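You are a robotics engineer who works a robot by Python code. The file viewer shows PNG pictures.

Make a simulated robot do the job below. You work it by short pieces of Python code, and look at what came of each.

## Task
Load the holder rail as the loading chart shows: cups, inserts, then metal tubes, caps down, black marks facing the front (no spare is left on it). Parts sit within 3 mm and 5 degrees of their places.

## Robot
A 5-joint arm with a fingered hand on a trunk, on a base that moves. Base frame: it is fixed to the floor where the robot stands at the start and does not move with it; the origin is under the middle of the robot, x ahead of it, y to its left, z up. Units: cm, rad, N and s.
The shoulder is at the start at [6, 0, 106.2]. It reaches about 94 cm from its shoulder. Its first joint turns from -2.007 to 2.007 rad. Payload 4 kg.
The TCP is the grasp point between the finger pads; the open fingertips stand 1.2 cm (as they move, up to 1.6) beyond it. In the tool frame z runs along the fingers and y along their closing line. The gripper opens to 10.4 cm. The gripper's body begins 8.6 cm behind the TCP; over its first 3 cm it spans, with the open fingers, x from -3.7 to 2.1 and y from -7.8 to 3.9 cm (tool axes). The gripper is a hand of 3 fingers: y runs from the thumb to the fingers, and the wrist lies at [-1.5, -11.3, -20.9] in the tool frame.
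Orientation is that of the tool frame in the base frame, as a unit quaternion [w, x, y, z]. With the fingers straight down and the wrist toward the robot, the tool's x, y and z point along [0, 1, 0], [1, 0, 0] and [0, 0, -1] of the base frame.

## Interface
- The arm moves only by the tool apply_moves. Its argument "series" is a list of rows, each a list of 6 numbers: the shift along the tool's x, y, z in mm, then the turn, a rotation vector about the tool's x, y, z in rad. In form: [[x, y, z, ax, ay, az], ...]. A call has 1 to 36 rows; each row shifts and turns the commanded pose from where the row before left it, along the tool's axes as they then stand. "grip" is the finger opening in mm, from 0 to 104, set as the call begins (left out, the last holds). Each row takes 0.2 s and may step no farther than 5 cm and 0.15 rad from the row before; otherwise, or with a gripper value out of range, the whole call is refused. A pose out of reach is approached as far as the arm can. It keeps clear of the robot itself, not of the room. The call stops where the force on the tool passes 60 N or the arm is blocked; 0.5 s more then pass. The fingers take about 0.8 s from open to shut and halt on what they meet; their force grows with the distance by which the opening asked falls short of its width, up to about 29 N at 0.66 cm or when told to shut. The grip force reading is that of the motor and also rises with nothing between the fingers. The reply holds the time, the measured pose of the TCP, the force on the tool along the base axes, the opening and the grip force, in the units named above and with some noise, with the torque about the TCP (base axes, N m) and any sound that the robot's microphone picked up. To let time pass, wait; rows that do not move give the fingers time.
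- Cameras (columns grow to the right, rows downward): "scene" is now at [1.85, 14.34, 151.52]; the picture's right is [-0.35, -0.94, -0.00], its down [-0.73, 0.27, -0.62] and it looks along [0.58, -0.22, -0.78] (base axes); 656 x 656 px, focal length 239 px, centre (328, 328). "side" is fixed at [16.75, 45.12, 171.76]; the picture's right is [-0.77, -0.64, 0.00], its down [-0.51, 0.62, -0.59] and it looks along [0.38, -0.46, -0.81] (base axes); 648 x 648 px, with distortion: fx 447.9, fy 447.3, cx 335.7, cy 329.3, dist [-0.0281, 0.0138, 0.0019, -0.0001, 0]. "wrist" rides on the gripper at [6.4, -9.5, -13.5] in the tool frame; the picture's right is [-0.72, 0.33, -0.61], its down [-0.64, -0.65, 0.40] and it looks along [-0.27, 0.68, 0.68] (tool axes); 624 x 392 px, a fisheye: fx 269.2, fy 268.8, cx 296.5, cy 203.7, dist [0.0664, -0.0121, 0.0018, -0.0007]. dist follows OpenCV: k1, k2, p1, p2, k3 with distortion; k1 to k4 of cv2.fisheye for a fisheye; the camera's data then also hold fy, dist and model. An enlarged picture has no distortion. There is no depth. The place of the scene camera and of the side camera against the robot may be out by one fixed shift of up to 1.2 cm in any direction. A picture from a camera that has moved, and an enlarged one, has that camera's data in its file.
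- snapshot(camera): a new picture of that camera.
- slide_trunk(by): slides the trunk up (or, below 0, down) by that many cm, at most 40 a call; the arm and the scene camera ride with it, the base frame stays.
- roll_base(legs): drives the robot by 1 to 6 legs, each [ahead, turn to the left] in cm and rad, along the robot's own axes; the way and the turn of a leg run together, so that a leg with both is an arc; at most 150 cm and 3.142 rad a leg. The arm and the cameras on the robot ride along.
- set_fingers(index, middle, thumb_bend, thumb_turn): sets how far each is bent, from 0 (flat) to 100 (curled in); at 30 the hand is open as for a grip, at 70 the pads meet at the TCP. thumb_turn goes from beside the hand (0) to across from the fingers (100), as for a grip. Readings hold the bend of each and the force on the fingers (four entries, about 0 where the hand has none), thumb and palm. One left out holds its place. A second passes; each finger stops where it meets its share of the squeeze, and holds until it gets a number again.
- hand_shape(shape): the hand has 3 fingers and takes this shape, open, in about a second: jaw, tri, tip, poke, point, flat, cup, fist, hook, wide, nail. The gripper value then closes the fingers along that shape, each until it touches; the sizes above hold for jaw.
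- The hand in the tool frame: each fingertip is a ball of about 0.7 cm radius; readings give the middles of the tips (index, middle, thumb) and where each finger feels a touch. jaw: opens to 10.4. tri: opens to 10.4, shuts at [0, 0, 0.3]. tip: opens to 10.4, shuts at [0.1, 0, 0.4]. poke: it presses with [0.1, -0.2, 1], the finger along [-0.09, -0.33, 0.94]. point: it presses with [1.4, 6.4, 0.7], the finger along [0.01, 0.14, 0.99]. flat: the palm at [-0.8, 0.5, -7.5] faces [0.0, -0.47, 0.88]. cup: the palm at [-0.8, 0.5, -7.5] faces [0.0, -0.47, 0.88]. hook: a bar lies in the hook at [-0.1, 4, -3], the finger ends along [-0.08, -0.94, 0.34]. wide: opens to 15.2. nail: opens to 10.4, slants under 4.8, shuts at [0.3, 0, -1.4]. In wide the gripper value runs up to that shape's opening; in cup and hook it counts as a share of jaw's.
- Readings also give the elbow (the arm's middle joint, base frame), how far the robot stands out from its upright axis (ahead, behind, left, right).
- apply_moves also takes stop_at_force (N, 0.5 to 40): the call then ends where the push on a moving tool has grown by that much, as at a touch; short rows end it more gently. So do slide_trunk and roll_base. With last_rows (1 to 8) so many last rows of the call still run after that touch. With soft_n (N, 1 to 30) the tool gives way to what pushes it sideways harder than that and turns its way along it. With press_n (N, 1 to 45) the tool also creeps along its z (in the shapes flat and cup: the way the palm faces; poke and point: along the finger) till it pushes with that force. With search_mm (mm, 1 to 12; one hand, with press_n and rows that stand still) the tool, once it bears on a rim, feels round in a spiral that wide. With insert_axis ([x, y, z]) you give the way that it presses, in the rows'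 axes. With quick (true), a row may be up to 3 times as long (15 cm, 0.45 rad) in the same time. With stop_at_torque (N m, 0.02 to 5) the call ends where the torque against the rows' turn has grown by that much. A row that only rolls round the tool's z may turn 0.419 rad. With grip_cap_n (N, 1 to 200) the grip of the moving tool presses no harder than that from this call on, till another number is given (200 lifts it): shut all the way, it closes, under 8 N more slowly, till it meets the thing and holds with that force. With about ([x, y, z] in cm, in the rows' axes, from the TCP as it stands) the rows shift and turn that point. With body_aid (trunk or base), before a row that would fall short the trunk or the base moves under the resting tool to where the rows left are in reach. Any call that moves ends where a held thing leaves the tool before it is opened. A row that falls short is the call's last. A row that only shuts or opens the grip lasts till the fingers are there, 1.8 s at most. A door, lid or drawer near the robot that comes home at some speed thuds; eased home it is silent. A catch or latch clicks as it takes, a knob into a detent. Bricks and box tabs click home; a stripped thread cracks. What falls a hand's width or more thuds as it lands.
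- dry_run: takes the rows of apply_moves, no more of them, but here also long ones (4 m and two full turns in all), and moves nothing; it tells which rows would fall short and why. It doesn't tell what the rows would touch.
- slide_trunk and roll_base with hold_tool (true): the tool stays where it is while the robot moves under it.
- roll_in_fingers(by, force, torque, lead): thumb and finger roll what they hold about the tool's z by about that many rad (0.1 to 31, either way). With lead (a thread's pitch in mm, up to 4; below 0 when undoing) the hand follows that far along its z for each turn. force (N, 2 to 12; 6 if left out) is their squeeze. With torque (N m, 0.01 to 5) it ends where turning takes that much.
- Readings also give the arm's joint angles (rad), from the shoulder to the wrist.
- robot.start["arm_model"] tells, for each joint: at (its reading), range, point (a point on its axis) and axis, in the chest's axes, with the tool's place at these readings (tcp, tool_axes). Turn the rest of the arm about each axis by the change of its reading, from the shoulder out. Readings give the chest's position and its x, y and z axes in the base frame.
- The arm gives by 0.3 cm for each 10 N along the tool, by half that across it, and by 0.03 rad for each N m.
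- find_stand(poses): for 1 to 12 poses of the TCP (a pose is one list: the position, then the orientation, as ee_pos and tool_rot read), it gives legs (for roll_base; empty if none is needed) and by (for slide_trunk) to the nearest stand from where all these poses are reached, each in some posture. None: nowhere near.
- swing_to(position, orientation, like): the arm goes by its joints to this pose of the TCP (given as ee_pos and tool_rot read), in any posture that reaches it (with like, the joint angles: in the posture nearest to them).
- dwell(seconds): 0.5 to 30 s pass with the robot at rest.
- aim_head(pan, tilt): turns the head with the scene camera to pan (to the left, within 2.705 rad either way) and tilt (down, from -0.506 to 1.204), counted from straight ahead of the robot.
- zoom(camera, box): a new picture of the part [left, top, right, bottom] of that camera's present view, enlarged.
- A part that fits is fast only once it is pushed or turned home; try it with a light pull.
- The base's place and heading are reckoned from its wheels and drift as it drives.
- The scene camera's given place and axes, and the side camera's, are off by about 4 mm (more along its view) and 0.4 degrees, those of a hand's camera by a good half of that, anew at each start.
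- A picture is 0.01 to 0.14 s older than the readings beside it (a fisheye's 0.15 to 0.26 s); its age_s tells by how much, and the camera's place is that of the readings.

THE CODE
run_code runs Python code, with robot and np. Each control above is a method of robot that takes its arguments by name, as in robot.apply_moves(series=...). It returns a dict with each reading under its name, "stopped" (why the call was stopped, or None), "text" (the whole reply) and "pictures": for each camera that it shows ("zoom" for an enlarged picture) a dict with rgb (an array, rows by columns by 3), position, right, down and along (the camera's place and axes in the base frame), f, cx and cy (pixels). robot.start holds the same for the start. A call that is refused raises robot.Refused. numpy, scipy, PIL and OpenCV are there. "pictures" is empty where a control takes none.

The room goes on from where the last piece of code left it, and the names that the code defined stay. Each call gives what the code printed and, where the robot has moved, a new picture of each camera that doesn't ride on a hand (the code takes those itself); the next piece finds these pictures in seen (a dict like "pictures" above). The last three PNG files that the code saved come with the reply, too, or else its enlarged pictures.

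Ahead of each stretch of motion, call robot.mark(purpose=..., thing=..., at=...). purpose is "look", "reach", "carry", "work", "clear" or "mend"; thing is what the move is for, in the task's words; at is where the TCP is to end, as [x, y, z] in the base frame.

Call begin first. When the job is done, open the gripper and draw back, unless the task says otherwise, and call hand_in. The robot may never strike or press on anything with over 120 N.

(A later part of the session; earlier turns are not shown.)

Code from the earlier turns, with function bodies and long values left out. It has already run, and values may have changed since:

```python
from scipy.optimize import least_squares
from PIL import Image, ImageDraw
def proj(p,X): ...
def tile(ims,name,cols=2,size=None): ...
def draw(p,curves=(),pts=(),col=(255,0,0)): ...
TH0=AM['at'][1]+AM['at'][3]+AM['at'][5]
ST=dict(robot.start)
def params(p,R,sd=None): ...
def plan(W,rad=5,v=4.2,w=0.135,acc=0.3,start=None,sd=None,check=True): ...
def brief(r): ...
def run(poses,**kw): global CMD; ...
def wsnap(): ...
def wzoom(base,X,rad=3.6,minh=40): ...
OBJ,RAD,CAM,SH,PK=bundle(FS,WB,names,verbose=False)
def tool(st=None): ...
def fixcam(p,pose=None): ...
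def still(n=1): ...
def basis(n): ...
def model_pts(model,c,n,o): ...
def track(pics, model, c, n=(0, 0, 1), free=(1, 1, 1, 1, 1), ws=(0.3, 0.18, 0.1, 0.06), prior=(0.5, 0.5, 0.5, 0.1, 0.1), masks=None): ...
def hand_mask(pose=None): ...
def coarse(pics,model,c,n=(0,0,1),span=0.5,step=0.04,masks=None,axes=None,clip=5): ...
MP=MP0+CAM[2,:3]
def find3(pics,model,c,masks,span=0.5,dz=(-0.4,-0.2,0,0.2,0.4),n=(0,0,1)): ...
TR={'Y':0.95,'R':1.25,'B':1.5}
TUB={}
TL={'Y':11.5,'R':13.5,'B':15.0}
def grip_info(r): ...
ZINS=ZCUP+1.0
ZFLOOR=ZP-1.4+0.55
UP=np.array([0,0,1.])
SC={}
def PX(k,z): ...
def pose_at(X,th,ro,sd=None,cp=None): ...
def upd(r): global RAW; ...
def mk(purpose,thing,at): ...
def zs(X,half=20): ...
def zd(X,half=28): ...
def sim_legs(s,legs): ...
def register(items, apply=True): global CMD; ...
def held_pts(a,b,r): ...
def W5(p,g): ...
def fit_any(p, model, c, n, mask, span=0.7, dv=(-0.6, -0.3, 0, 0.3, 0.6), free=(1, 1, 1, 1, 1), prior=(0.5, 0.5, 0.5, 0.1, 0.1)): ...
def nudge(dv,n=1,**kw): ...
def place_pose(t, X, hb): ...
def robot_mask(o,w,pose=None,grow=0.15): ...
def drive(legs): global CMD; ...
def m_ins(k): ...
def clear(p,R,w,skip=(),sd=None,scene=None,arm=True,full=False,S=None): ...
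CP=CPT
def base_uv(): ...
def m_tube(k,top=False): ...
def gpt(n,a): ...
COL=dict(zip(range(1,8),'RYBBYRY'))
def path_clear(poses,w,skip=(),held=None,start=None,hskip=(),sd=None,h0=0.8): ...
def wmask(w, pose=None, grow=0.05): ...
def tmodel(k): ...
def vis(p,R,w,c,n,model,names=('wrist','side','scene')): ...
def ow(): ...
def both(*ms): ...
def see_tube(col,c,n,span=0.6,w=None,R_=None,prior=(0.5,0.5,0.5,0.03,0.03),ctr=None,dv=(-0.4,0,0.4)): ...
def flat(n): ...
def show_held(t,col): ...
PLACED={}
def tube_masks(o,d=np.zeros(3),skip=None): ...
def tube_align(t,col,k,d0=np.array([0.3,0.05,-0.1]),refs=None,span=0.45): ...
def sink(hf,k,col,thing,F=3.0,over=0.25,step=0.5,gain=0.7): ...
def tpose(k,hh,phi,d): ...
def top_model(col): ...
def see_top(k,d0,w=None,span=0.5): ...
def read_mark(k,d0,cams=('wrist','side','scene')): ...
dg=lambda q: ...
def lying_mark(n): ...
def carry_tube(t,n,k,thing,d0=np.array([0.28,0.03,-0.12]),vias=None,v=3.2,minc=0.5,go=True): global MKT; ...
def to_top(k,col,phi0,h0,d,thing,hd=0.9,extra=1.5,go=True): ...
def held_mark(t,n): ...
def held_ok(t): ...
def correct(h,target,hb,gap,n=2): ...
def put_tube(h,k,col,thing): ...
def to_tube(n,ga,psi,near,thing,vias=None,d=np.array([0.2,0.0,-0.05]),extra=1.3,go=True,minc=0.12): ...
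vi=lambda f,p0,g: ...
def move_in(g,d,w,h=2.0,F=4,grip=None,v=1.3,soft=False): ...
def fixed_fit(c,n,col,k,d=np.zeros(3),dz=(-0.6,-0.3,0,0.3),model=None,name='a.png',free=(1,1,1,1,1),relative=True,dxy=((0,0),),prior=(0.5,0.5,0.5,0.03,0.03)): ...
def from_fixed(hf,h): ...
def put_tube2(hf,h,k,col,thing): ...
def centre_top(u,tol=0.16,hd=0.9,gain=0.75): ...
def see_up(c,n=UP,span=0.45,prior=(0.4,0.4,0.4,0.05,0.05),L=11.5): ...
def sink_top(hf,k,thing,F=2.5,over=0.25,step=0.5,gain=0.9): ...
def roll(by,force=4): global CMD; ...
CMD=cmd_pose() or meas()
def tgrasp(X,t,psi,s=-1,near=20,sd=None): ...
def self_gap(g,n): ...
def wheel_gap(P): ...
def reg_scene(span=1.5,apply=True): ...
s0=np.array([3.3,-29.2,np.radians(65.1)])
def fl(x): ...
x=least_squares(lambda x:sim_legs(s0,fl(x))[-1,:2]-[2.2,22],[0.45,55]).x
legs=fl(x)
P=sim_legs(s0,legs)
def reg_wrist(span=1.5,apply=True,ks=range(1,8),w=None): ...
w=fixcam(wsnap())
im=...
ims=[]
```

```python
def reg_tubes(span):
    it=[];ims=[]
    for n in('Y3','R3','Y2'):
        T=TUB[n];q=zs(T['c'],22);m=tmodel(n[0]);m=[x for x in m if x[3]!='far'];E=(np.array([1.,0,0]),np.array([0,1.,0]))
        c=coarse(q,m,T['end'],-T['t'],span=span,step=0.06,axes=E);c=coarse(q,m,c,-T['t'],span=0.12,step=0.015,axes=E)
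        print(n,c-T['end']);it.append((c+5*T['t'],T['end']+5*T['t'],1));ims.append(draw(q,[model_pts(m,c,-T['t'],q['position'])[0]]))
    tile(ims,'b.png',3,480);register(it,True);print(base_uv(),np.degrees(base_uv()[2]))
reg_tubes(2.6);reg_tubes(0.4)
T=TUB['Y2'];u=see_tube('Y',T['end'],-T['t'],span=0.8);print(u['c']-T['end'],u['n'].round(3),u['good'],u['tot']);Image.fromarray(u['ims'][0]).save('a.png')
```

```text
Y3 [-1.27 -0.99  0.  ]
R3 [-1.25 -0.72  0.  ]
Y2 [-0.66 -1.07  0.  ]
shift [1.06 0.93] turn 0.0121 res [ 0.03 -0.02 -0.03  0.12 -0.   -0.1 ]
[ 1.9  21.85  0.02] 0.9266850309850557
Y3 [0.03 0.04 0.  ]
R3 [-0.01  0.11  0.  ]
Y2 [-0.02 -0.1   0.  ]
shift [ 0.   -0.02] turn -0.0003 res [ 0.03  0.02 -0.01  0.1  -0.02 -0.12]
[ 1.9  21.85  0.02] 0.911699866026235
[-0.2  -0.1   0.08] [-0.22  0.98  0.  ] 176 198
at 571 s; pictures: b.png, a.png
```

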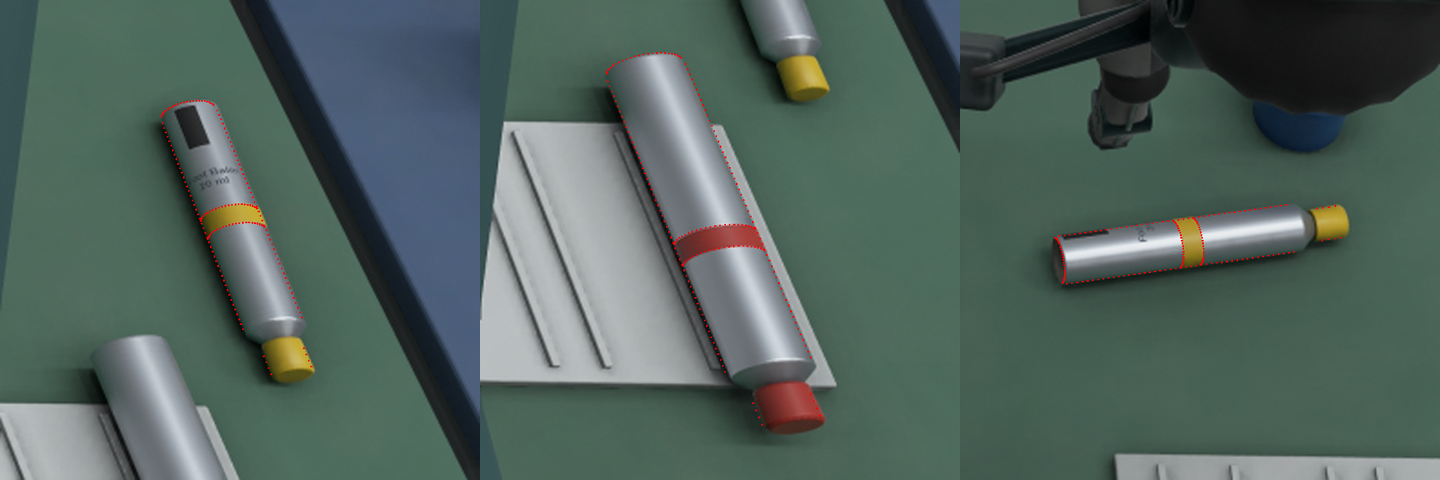

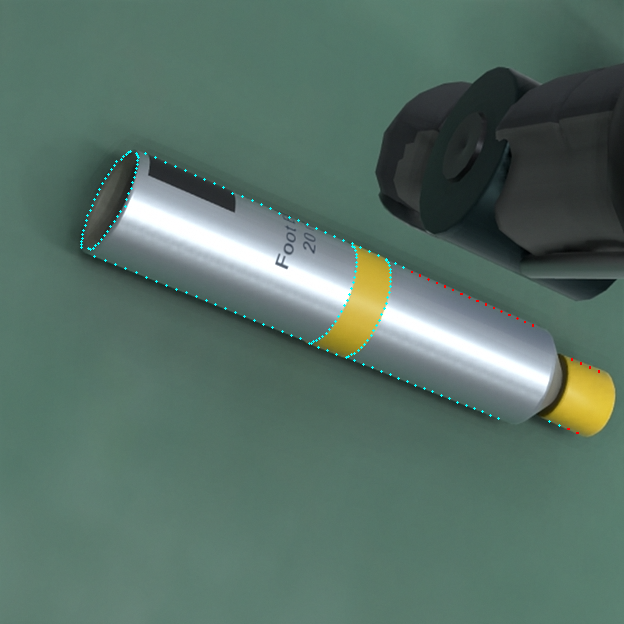

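```python
SOFF=np.zeros(3);held_mark(u,'Y2')
d=u['c']-T['end'];g=tgrasp(gpt('Y2',10.2)+d,T['t'],0,near=10);print(g['phi'],dg(g['q']))
poses=plan([W5(g['p']+6*g['d'],g),W5(g['p']+2.6*g['d'],g)],v=3.5,rad=3);c=path_clear(poses,3.3)
if c>0.5:
    mk('reach','yellow tube',g['p']);r=run(poses+[poses[-1]]*2,grip=33)
    u=see_tube('Y',u['c'],u['n']);print(u['c']-T['end'],u['n'].round(3),u['good'],u['tot']);Image.fromarray(u['ims'][0]).save('a.png')
```

```text
wrist edges 41.5 None width None off front -170.3
mark moved by 2.2
8.928240889300776 [ 60. 120. -38. -15.]
6 rows; clearance [('Y2', (1.75, (0.1, 2.4, 0.4), '12/12')), ('table', (2.89, (0.1, 2.4, 0.4), '12/12')), ('mat', (5.61, (0.0, -2.4, 0.3), '12/12')), ('IB1', (7.18, (-1.3, 3.2, -3.2), '12/12')), ('T1', (12.63, (-1.3, 3.2, -3.2), '1/12'))]
t 572.9 stop None p [56.0, 26.99, 88.08] F [-0.1, 0.5, 0.7] T [0.01, 0.01, -0.04] w 2.81 gf 0.0
[-0.23  0.09  0.17] [-0.21  0.98 -0.01] 77 198
at 573 s; pictures: scene, side, a.png
```

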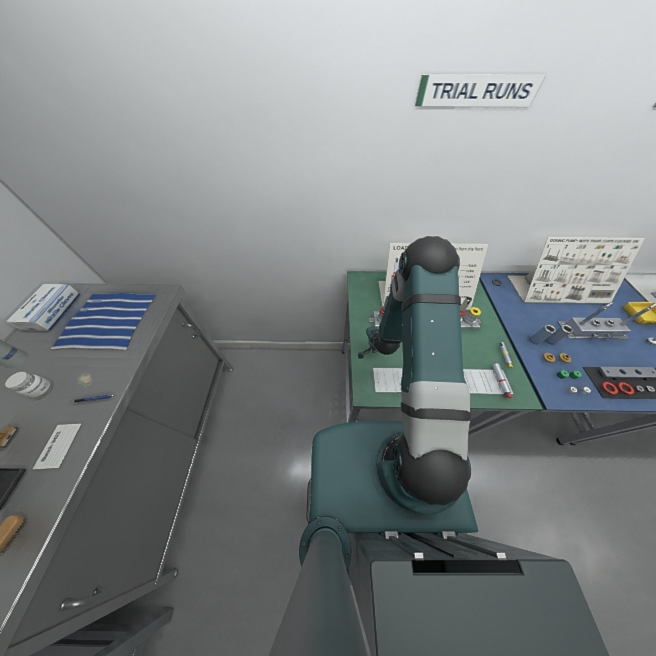

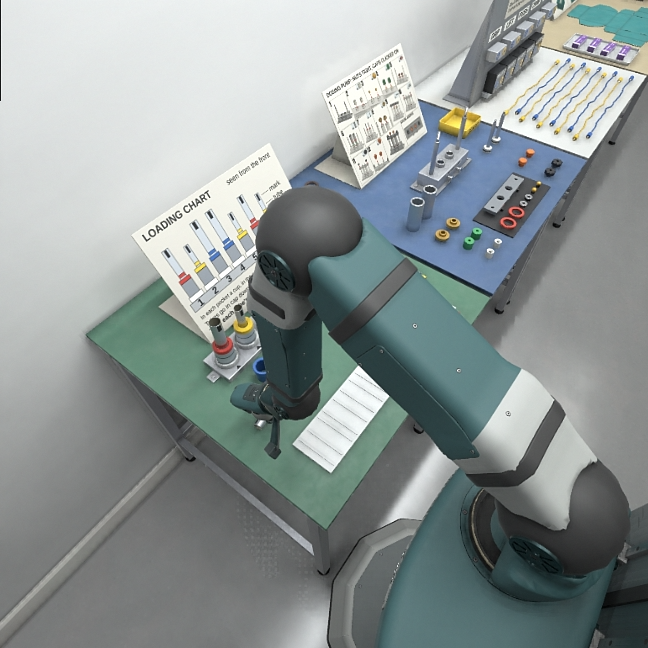

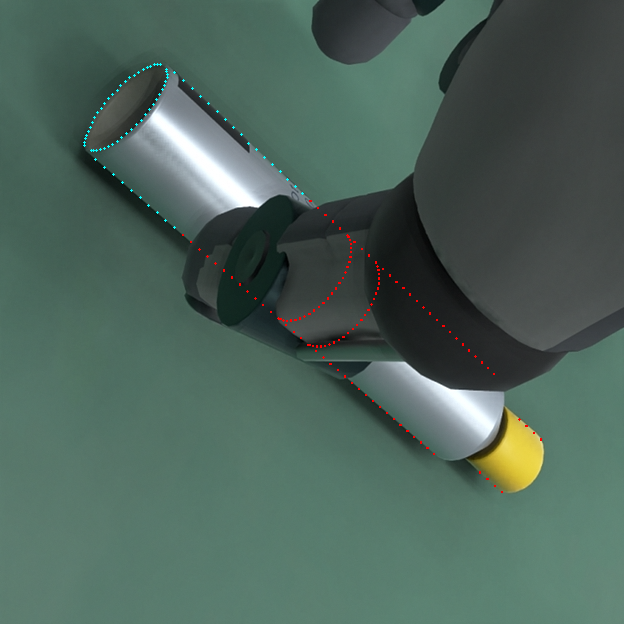

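```python
def see_tube2(col,c,n,span=0.4,w=None,prior=(0.5,0.5,0.5,0.02,0.02),dv=(-0.25,0,0.25),ctr=None):
    w=w or fixcam(wsnap());L=TL[col];p=fixcam(wzoom(w,np.array(c)-(ctr or 0.36*L)*np.array(n),0.5*L))
    u=fit_any(p,tmodel(col),c,n,hand_mask(),span=span,dv=dv,prior=prior);u['w']=w
    P,R=tool();u.update(ct=R.T@(u['c']-P),nt=R.T@u['n']);Image.fromarray(u['ims'][0]).save('a.png');return u
u=see_tube2('Y',u['c'],u['n'],w=u['w']);print(u['c']-T['end'],u['n'].round(3),u['good'],u['tot'],ST['fingertips'])
n=flat(u['n']);X=u['c']-u['n']*1.3;g=tgrasp(X+[0,0,0.03],-n,0,near=10)
r=move_in(g,g['d'],3.2,h=1.8,F=2.5,soft=True)
v=see_tube2('Y',u['c'],u['n']);P,R=tool();e=v['c']-v['n']*1.3-(P+R@CP);print('to go (tool)',R.T@e,v['good'],v['n'].round(3))
```

```text
[-0.25  0.09  0.2 ] [-0.21  0.98 -0.01] 77 198 [[-0.03, 2.33, 0.35], [-0.92, -0.29, -4.65], [0.03, -2.33, 0.25]]
4 rows; clearance [('Y2', (0.42, (0.1, 2.3, 0.4), '4/4')), ('table', (0.46, (0.1, 2.3, 0.4), '4/4')), ('mat', (4.17, (0.0, -3.1, -1.3), '4/4')), ('IB1', (6.78, (-1.3, 3.2, -3.2), '4/4'))]
t 574.5 stop None p [55.72, 27.25, 85.66] F [-0.2, 0.2, -0.1] T [0.01, 0.0, -0.01] w 2.81 gf 0.0
to go (tool) [-0.14  0.28  0.48] 69 [-0.22  0.97 -0.  ]
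at 575 s; pictures: scene, side, a.png
```

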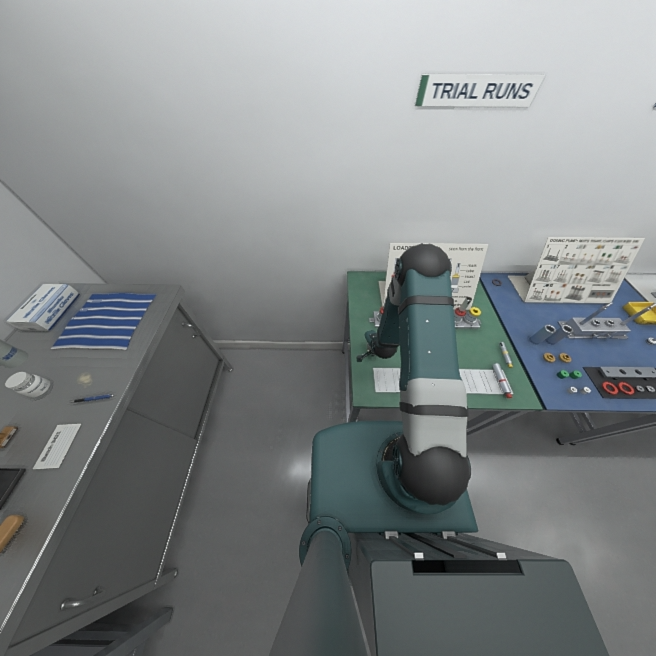

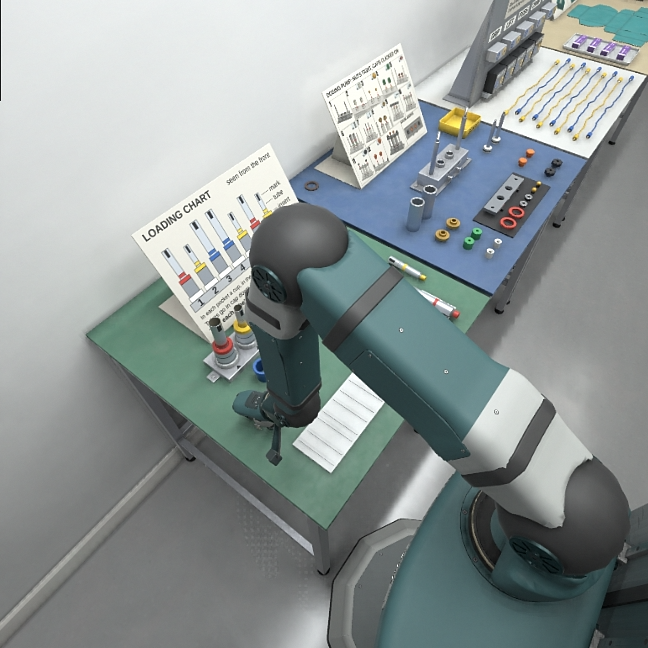

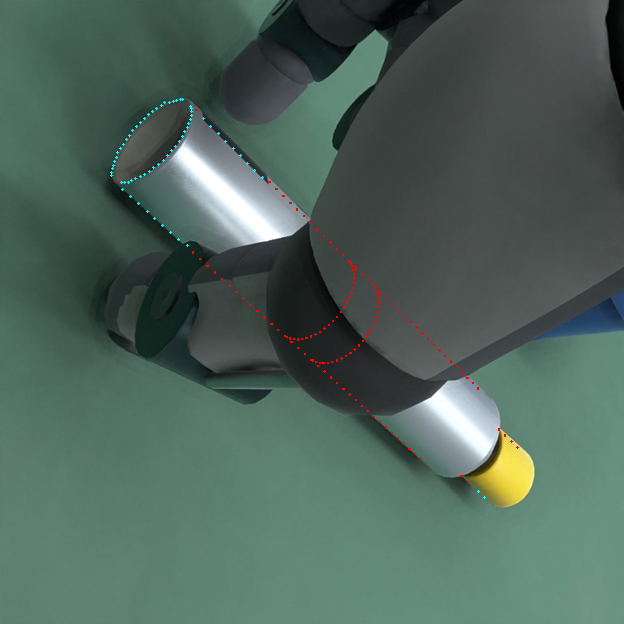

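```python
def ends_model(near=-2.0):
    R_=0.928;return [('sil',R_,near,-0.2),('circ',R_,0,'far',0),('circ',R_-0.04,0,'near',0),('sil',R_,-9.3,-8.3),('sil',0.625,-11.3,-10.4),('circ',0.62,-11.47,'near',0)]
def fit_ends(u,name='a.png',near=-2.0):
    p=fixcam(wzoom(u['w'],u['c']-4.2*u['n'],5.8),u.get('pose'));o=[]
    for dv in (-0.6,-0.3,0,0.3):
        vv=basis(u['c']-p['position'])[2];f=track(p,ends_model(near),u['c']+dv*vv,u['n'],ws=(0.25,0.15,0.08,0.05),prior=(1,1,1,0.01,0.01));o.append(f);print(dv,f['c']-u['c'],f['n'].round(3),f['good'],f['tot'])
    f=max(o,key=lambda f:f['good']);Image.fromarray(f['ims'][0]).resize((936,936)).save(name);f['w']=u['w'];return f
v['n']=flat(v['n']);f=fit_ends(v);e=f['c']-f['n']*1.3-(P+R@CP);print('to go (tool)',R.T@e,'off map',f['c']-T['end'],'FK tip z',(P+R@CP)[2])
```

```text
-0.6 [-0.09  0.04  0.11] [-0.22  0.97 -0.  ] 101 111
-0.3 [-0.09  0.04  0.11] [-0.22  0.97 -0.  ] 101 111
0 [-0.09  0.04  0.11] [-0.22  0.97 -0.  ] 101 111
0.3 [-0.09  0.04  0.11] [-0.22  0.97 -0.01] 101 111
to go (tool) [-0.09  0.2   0.35] off map [-0.06 -0.01 -0.11] FK tip z 85.09538293855346
at 575 s; pictures: a.png
```

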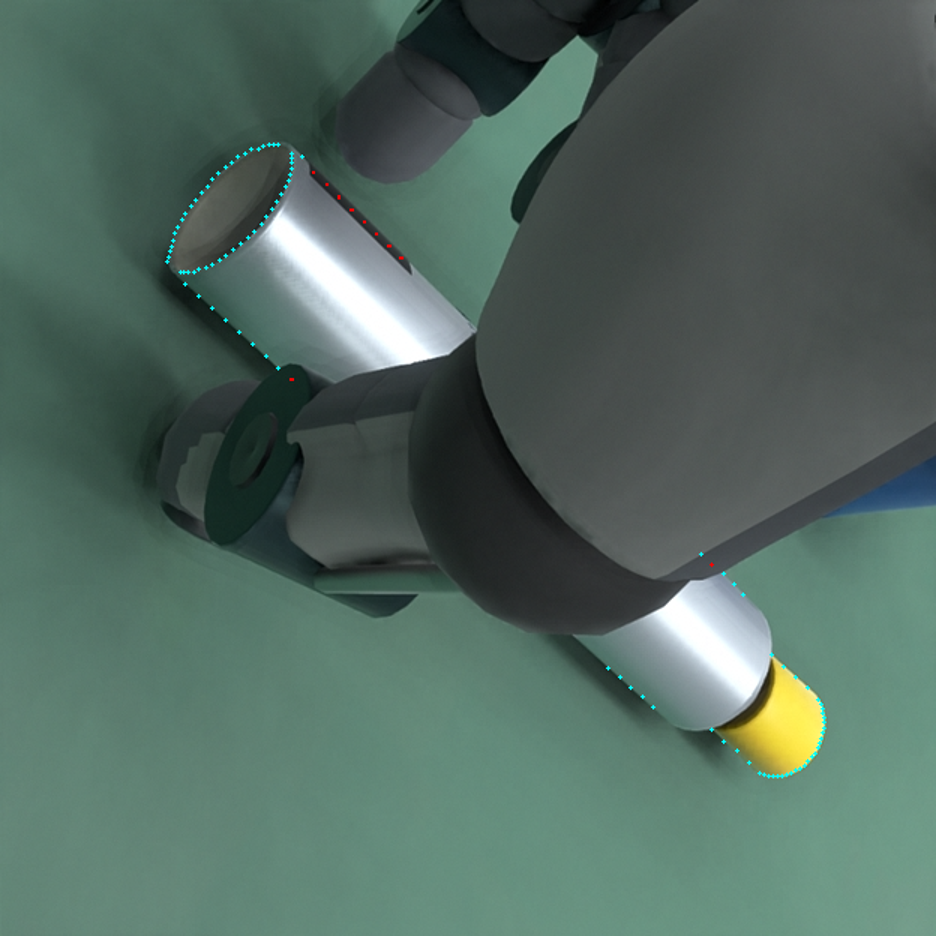

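```python
r=nudge(R@np.array([-0.05,0.13,0.3]),2,stop_at_force=2.0)
r=run(still(1),grip=0,grip_cap_n=2.5);grip_info(r)
if min(r['finger forces'][0],r['finger forces'][4])<1.2: r=upd(robot.dwell(seconds=0.8));brief(r);grip_info(r)
f['w']=fixcam(wsnap());t=fit_ends(f,near=-0.9);P,R=tool();t.update(ct=R.T@(t['c']-P),nt=R.T@t['n']);show_held(t,'Y')
```

```text
t 575.2 stop None p [55.95, 27.02, 85.31] F [0.8, -0.2, 0.0] T [-0.03, -0.02, 0.04] w 2.81 gf 0.1
t 576.1 stop None p [55.91, 27.02, 85.33] F [0.3, 0.2, 0.3] T [-0.01, 0.01, 0.0] w 1.27 gf 2.7
[[-0.07, 1.39, 0.39], [-0.92, -0.42, -4.62], [-0.02, -1.58, 0.34]] [2.1, 0.1, 0.0, 0.0, 2.2, 0.1] [[0.03, 0.92, 0.41], None, [-0.09, -0.96, 0.26]]
-0.6 [0.09 0.13 0.11] [-0.21  0.98  0.  ] 98 101
-0.3 [0.08 0.13 0.11] [-0.21  0.98  0.  ] 98 101
0 [0.08 0.13 0.11] [-0.21  0.98  0.  ] 98 101
0.3 [0.09 0.13 0.1 ] [-0.21  0.98 -0.  ] 98 101
held: dir [ 0.99 -0.   -0.15] phi 8.5 from cap 10.04 axis beyond tips -0.07, y 0.24 98 101
at 576 s; pictures: scene, side, a.png
```

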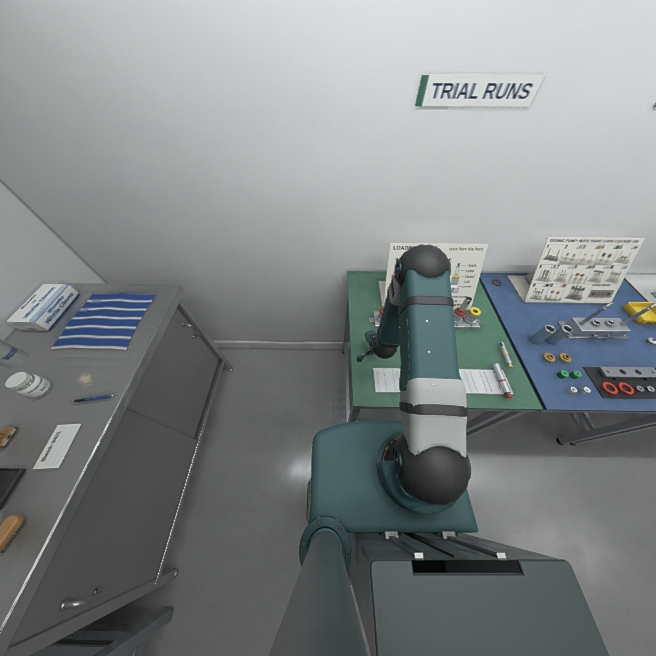

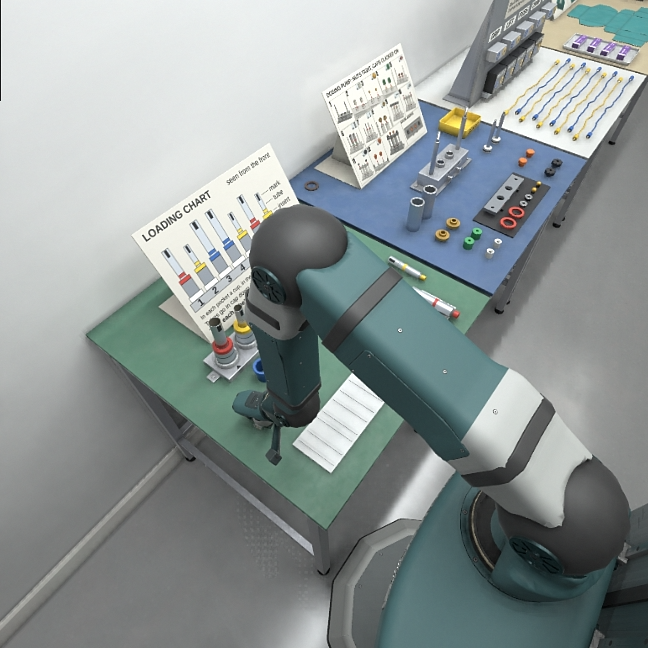

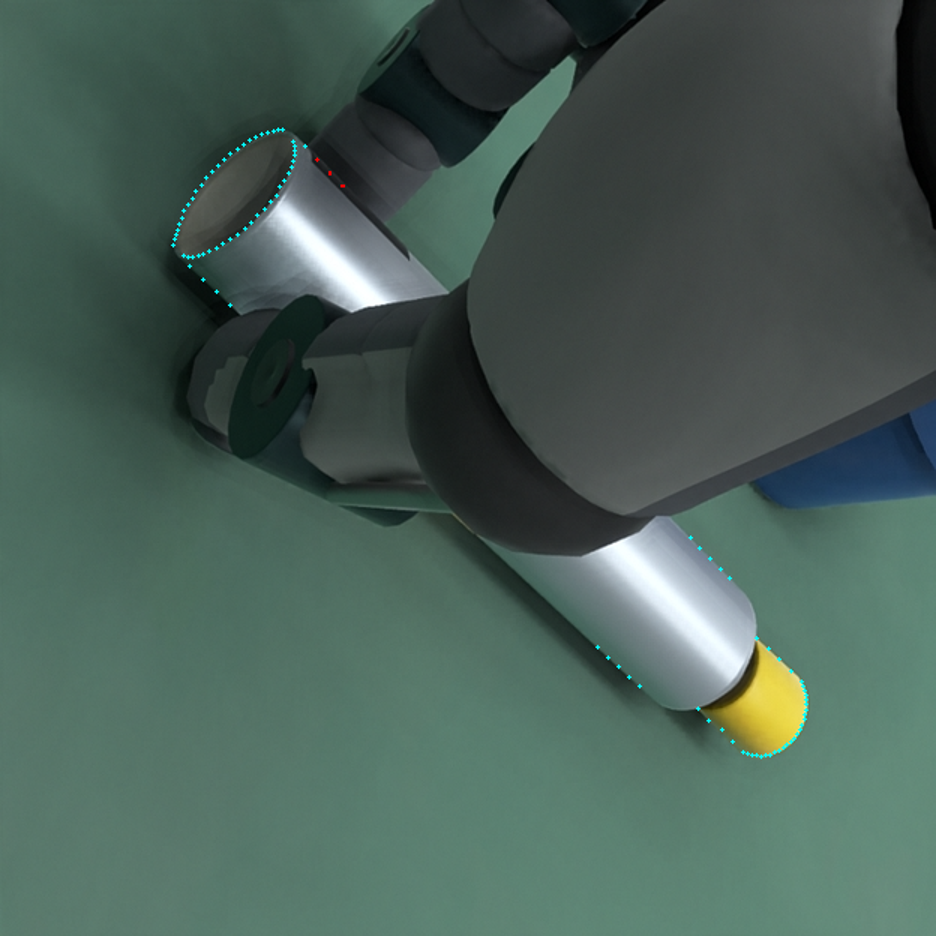

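```python
def stand_up(t,ga,f0=0.0,v=1.5,extra=0.8,a_end=90):
    P,R=tool();n=flat(t['n']);X0=CMD[0]+CMD[1]@CP;C=X0-ga*n-[0,0,0.93];th,ro,_=params(*CMD);W=[]
    for a in np.radians(np.arange(10,a_end+1,10)):
        X=C+ga*(np.cos(a)*n+np.sin(a)*UP)+0.62*(-np.sin(a)*n+np.cos(a)*UP)+[0,0,0.1+extra*(a/np.pi*2)**4]
        k=np.clip((np.degrees(a)/90-f0)/(1-f0),0,1);th_,ro_=th+k*(TH0-th),ro*(1-k);W.append([*pose_at(X,th_,ro_)[0],th_,ro_])
    return plan(W,rad=1,v=v,acc=0.3)
poses=stand_up(t,10.04);c=path_clear(poses,1.9,('Y2',))
if c>0:
    MKT=None;mk('carry','yellow tube',poses[-1][0]);r=run(poses+[poses[-1]]*2);grip_info(r)
    w=fixcam(wsnap());P,R=tool();Image.fromarray(fixcam(wzoom(w,P-[0,0,3],8))['rgb']).save('a.png');tile([zd(P-[0,0,4],50),zs(P-[0,0,4],24)],'b.png',2,560)
```

```text
14 rows; clearance [('table', (0.43, (0.1, 1.7, 0.4), '1/14')), ('mat', (4.71, (0.0, -2.6, -1.3), '1/14')), ('IB1', (5.37, (0.1, 1.7, 0.4), '9/14')), ('rail', (8.8, (-1.3, 3.2, -3.2), '1/14')), ('T1', (8.92, (0.8, 3.9, -3.3), '11/14')), ('T2', (9.08, (0.8, 3.9, -3.3), '14/14'))]
t 579.5 stop None p [58.88, 16.86, 95.25] F [-0.1, -0.1, -0.4] T [-0.01, -0.03, 0.02] w 1.27 gf 2.6
[[-0.07, 1.39, 0.39], [-0.89, -0.37, -5.16], [-0.02, -1.58, 0.34]] [2.6, 0.0, 0.0, 0.0, 2.5, 0.1] [[-0.04, 0.94, 0.43], None, [0.0, -0.94, 0.27]]
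at 580 s; pictures: scene, side, a.png, b.png
```

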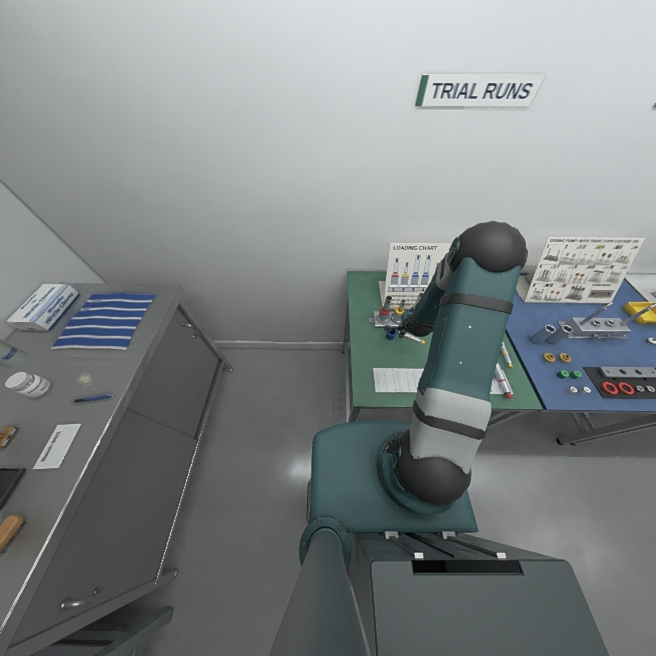

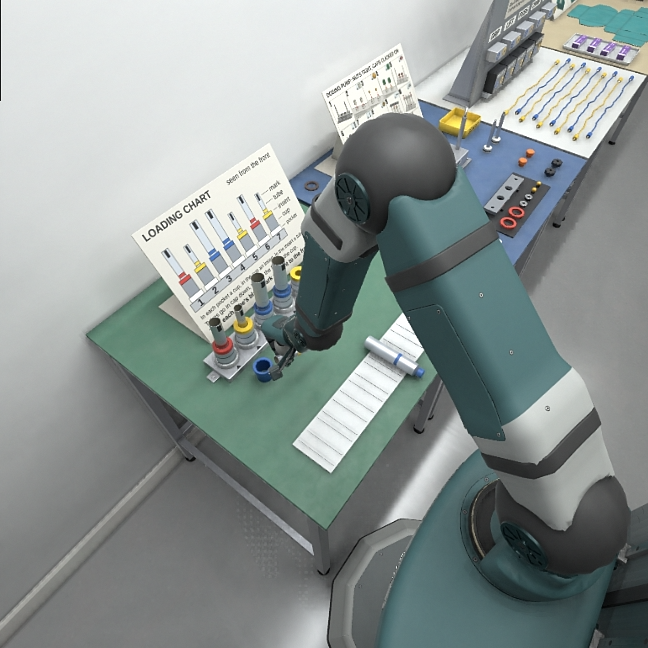

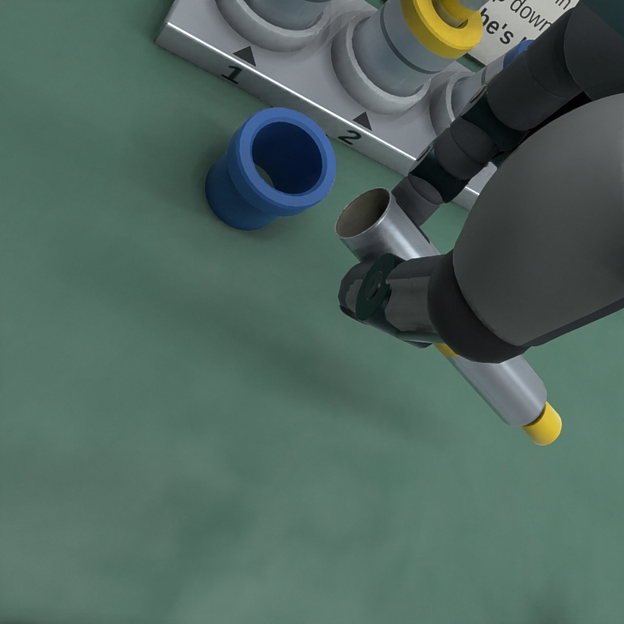

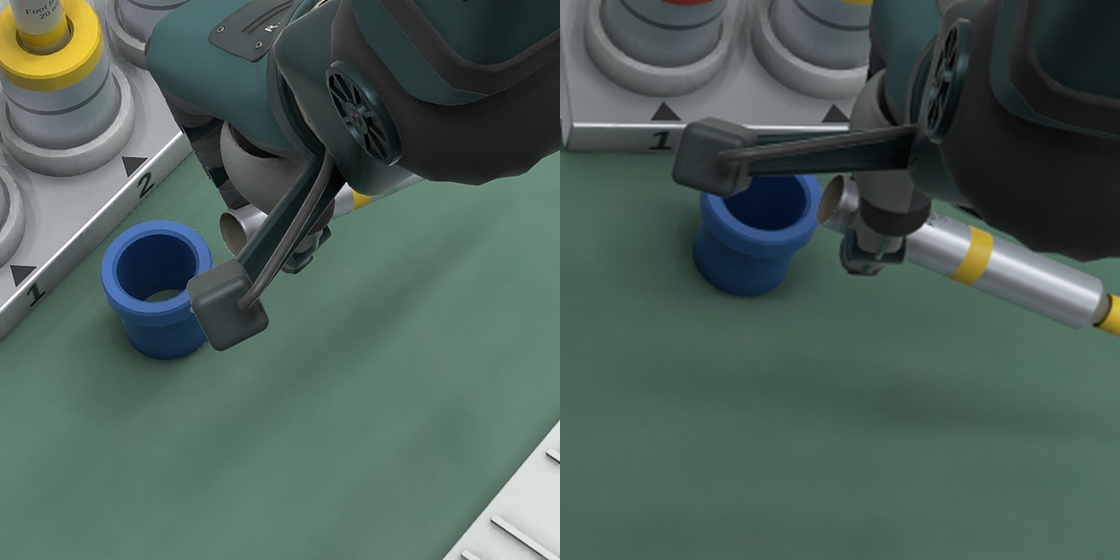

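```python
def held_phi(ga=10.04,phis=range(-45,100,7),name='a.png'):
    w=fixcam(wsnap());P,R=tool();m=np.array([0,0.12,0.35]);hm=hand_mask();best=None
    p=fixcam(wzoom(w,P+R@np.array([-2.0,0,2.0]),7.5));mod=tmodel('Y')+[('circ',0.62,-11.47,'near',0)]
    for ph in phis:
        nt=np.array([np.cos(np.radians(ph)),0,-np.sin(np.radians(ph))]);u=track(p,mod,P+R@(m+(11.5-ga)*nt),R@nt,masks=[hm],ws=(0.4,0.25,0.15,0.08,0.05),prior=(0.3,0.3,0.3,0.08,0.08))
        if best is None or u['good']>best['good']: best=u
    best.update(ct=R.T@(best['c']-P),nt=R.T@best['n'],w=w);show_held(best,'Y');print('world axis',best['n'].round(3));Image.fromarray(best['ims'][0]).save(name);return best
t=held_phi(phis=range(5,45,5),name='b.png')
r=run(still(5),grip_cap_n=1.1);grip_info(r)
t=held_phi(phis=range(10,100,6))
```

```text
held: dir [ 0.97  0.02 -0.26] phi 14.8 from cap 10.25 axis beyond tips 0.18, y 0.40 87 223
world axis [0.21 0.94 0.25]
t 580.6 stop None p [58.87, 16.86, 95.25] F [0.6, 0.7, -0.1] T [0.01, 0.03, 0.01] w 1.21 gf 1.6
[[-0.05, 1.5, 0.36], [-0.89, -0.4, -5.08], [0.01, -1.62, 0.34]] [1.4, 0.1, 0.1, 0.0, 1.5, 0.1] [[0.01, 0.79, 0.43], None, [0.0, -0.84, 0.39]]
held: dir [ 0.48 -0.43 -0.76] phi 49.8 from cap 10.41 axis beyond tips 0.43, y 0.40 87 223
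world axis [-0.32  0.56  0.76]
at 581 s; pictures: scene, side, b.png, a.png
```

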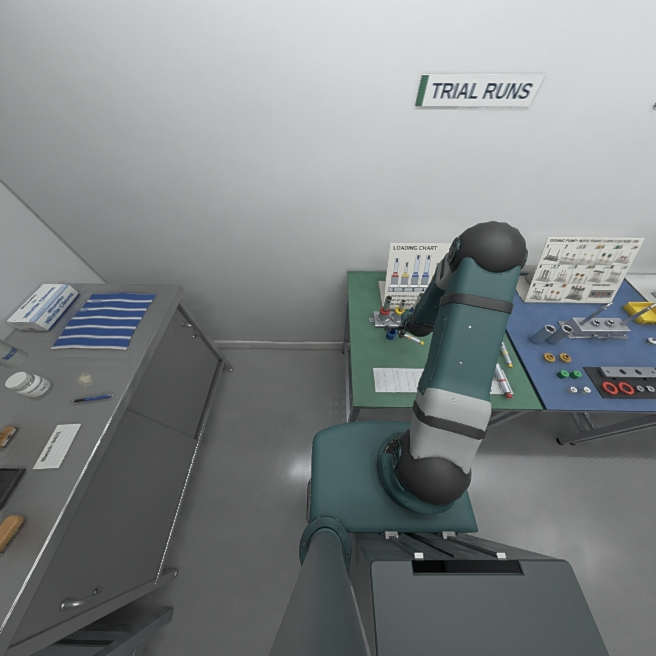

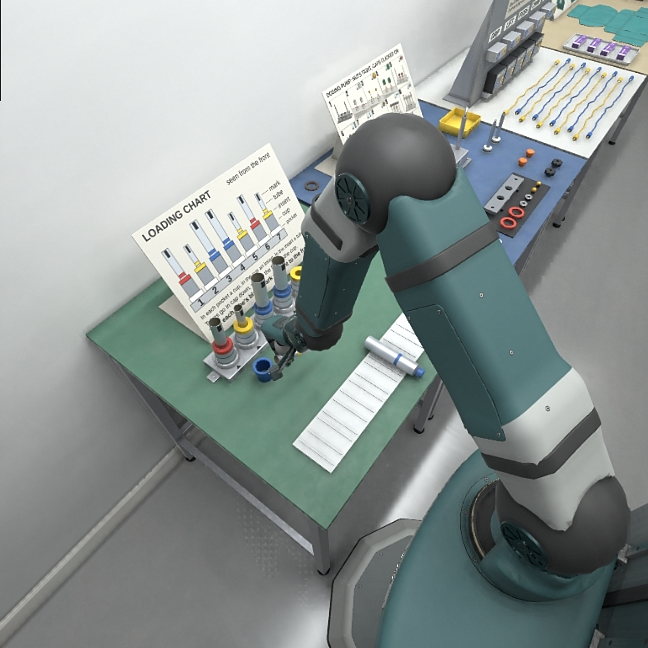

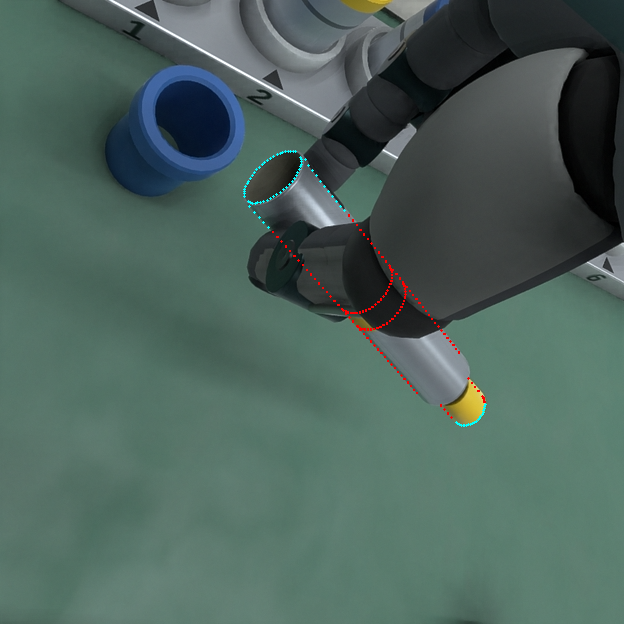

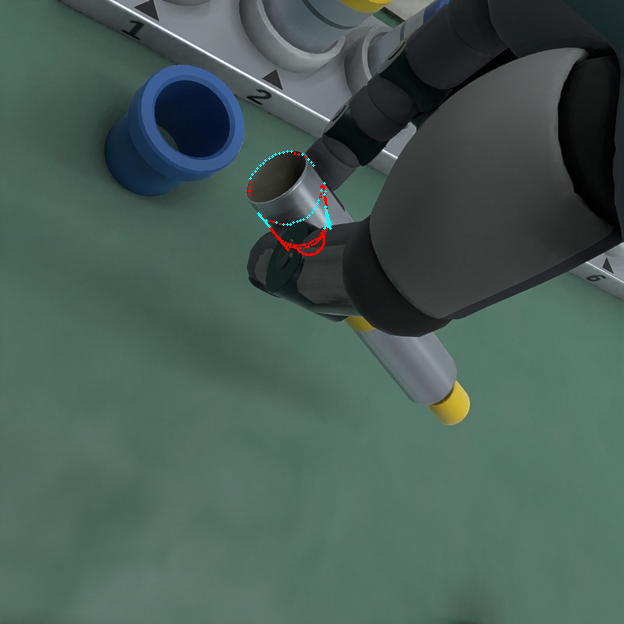

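```python
def held_phi(ga=10.04,phis=range(-45,100,4),name='a.png',mask=None):
    w=fixcam(wsnap());P,R=tool();m=np.array([0,0.15,0.35]);best=None
    p=fixcam(wzoom(w,P+R@np.array([-2.0,0,2.0]),7.5));mod=tmodel('Y')+[('circ',0.62,-11.47,'near',0)]
    P0=P;o=p['position'];tips=np.array(ST['fingertips']);th=tips[2]
    segs=[(th,th+[0,-0.9,-2.2],0.85),(th+[0,-0.9,-2.2],[0.3,-3.6,-5.2],0.8),([0.3,-3.6,-5.2],[0.2,-2.0,-9],1.45)]
    def hm(Q):
        tt=np.linspace(0.3,0.99,80)[None,:,None];X=(o+(Q[:,None]-o)*tt-P0)@R;mm=np.zeros(len(Q),bool)
        for a,b,r in segs:
            a=np.array(a,float);b=np.array(b,float);u=np.clip((X-a)@(b-a)/((b-a)@(b-a)),0,1);mm|=(np.linalg.norm(X-a-u[...,None]*(b-a),axis=2)<r).any(1)
        return mm
    for ph in phis:
        nt=np.array([np.cos(np.radians(ph)),0,-np.sin(np.radians(ph))]);u=track(p,mod,P+R@(m+(11.5-ga)*nt),R@nt,masks=[hm],ws=(0.3,0.18,0.1,0.05),prior=(0.3,0.3,0.3,0.03,0.03))
        if abs((R.T@u['n'])[1])<0.12 and (best is None or u['good']>best['good']): best=u
    best.update(ct=R.T@(best['c']-P),nt=R.T@best['n'],w=w);show_held(best,'Y');print('world axis',best['n'].round(3));Image.fromarray(best['ims'][0]).save(name);return best
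t=held_phi(phis=range(14,34,3))
q=zs(t['c']-5*t['n'],18);f=track(q,tmodel('Y')+[('circ',0.62,-11.47,'near',0)],t['c'],t['n'],masks=[robot_mask(q['position'],1.9)],prior=(0.2,0.2,0.2,0.1,0.1));print(f['n'].round(3),f['good']);Image.fromarray(f['ims'][0]).save('b.png')
```

```text
held: dir [ 0.95  0.02 -0.31] phi 18.2 from cap 10.28 axis beyond tips 0.16, y 0.38 104 223
world axis [0.21 0.93 0.31]
[0.21 0.92 0.33] 107
at 581 s; pictures: a.png, b.png
```

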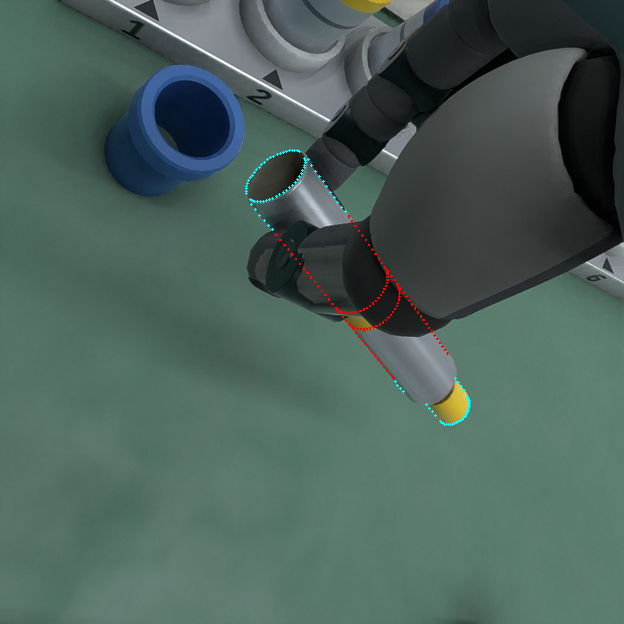

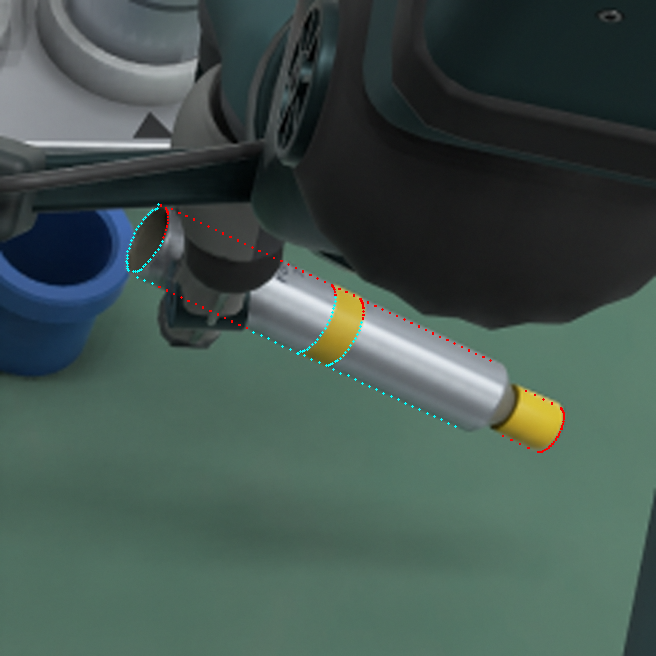

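```python
def fix_depth(t,y=0.12):
    t=dict(t);m=np.array([0,0,0.35]);a=t['ct']+t['nt']*((m-t['ct'])@t['nt']);k=(y-MP[1])/(a[1]-MP[1]);a2=MP+(a-MP)*k;t['ct']=t['ct']+a2-a
    P,R=tool();t['c']=P+R@t['ct'];show_held(t,'Y');return t
t=fix_depth(t);ph=np.radians(20.5);t['nt']=np.array([np.cos(ph),0.01,-np.sin(ph)])
P,R=tool();L=11.5;gp=place_pose(t,PX(5,ZINS+1.1),-L);p0=CMD[0];th,ro,_=params(*CMD)
f=lambda a,X:[*X,th+a*(gp['th']-th),ro+a*(gp['ro']-ro)]
vias=[f(0.15,p0+[0,-2,3.5]),f(0.6,[*(PX(4,0)[:2]+[-11,0]),103.0]),f(0.95,gp['p']+[-4.5,0.5,1.0])]
poses=plan(vias+[W5(gp['p'],gp)],rad=4,v=3,acc=0.25);hp=held_pts(t['ct'],t['ct']-L*t['nt'],0.93)
c=path_clear(poses,1.9,('Y2',),held=hp)
gb=place_pose(t,PX(5,ZFLOOR),-L);print(clear(gb['p'],gb['R'],3.2,('Y2',),full=True),np.degrees([gp['th'],gp['ro']]))
for z in (ZINS+1.1,): print(vis(gp['p'],gp['R'],1.9,PX(5,z+L),UP,tmodel('Y')))
```

```text
held: dir [ 0.95  0.02 -0.31] phi 18.2 from cap 10.07 axis beyond tips -0.08, y 0.18 104 223
17 rows; clearance [('held-cup5', (1.1, '31/31')), ('T4', (2.71, (0.0, -2.6, -1.3), '31/31')), ('held-cup6', (3.62, '31/31')), ('held-cup4', (3.63, '31/31')), ('T6', (3.73, (-1.3, 3.2, -3.2), '31/31')), ('held-T4', (4.12, '30/31'))]
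[(1.09, 'T6', (0.5, 3.7, -1.9)), (1.47, 'T4', (0.0, -3.1, -1.3)), (3.66, 'cup5', (0.0, -2.3, 0.3)), (4.07, 'cup4', (0.0, -2.3, 0.3))] [105.88  76.85]
wrist 46% side 70% scene 40%
at 581 s; pictures: none, as the robot has not moved
```

```python
mk('carry','yellow tube',gp['p']);r=run(poses+[poses[-1]]*2,grip_cap_n=5);grip_info(r);SC.pop('Y2',None)
t=held_phi(ga=10.07,phis=range(16,36,3));t=fix_depth(t)
P,R=tool();tile([zd(PX(5,97),45),zs(PX(5,97),22),wzoom(t['w'],PX(5,95),8)],'b.png',3,520)
```

```text
t 584.5 stop None p [75.9, -3.57, 103.46] F [0.5, 1.0, 0.9] T [-0.01, 0.01, -0.02] w 1.2 gf 5.1
[[0.03, 1.41, 0.37], [-0.92, -0.31, -5.61], [0.05, -1.46, 0.29]] [5.1, 0.0, 0.0, 0.0, 5.3, 0.0] [[0.02, 0.92, 0.33], None, [-0.01, -0.86, 0.27]]
held: dir [ 0.95  0.03 -0.3 ] phi 17.3 from cap 10.35 axis beyond tips 0.18, y 0.38 103 223
world axis [ 0.06 -0.    1.  ]
held: dir [ 0.95  0.03 -0.3 ] phi 17.3 from cap 10.11 axis beyond tips -0.10, y 0.14 103 223
at 585 s; pictures: scene, side, a.png, b.png
```

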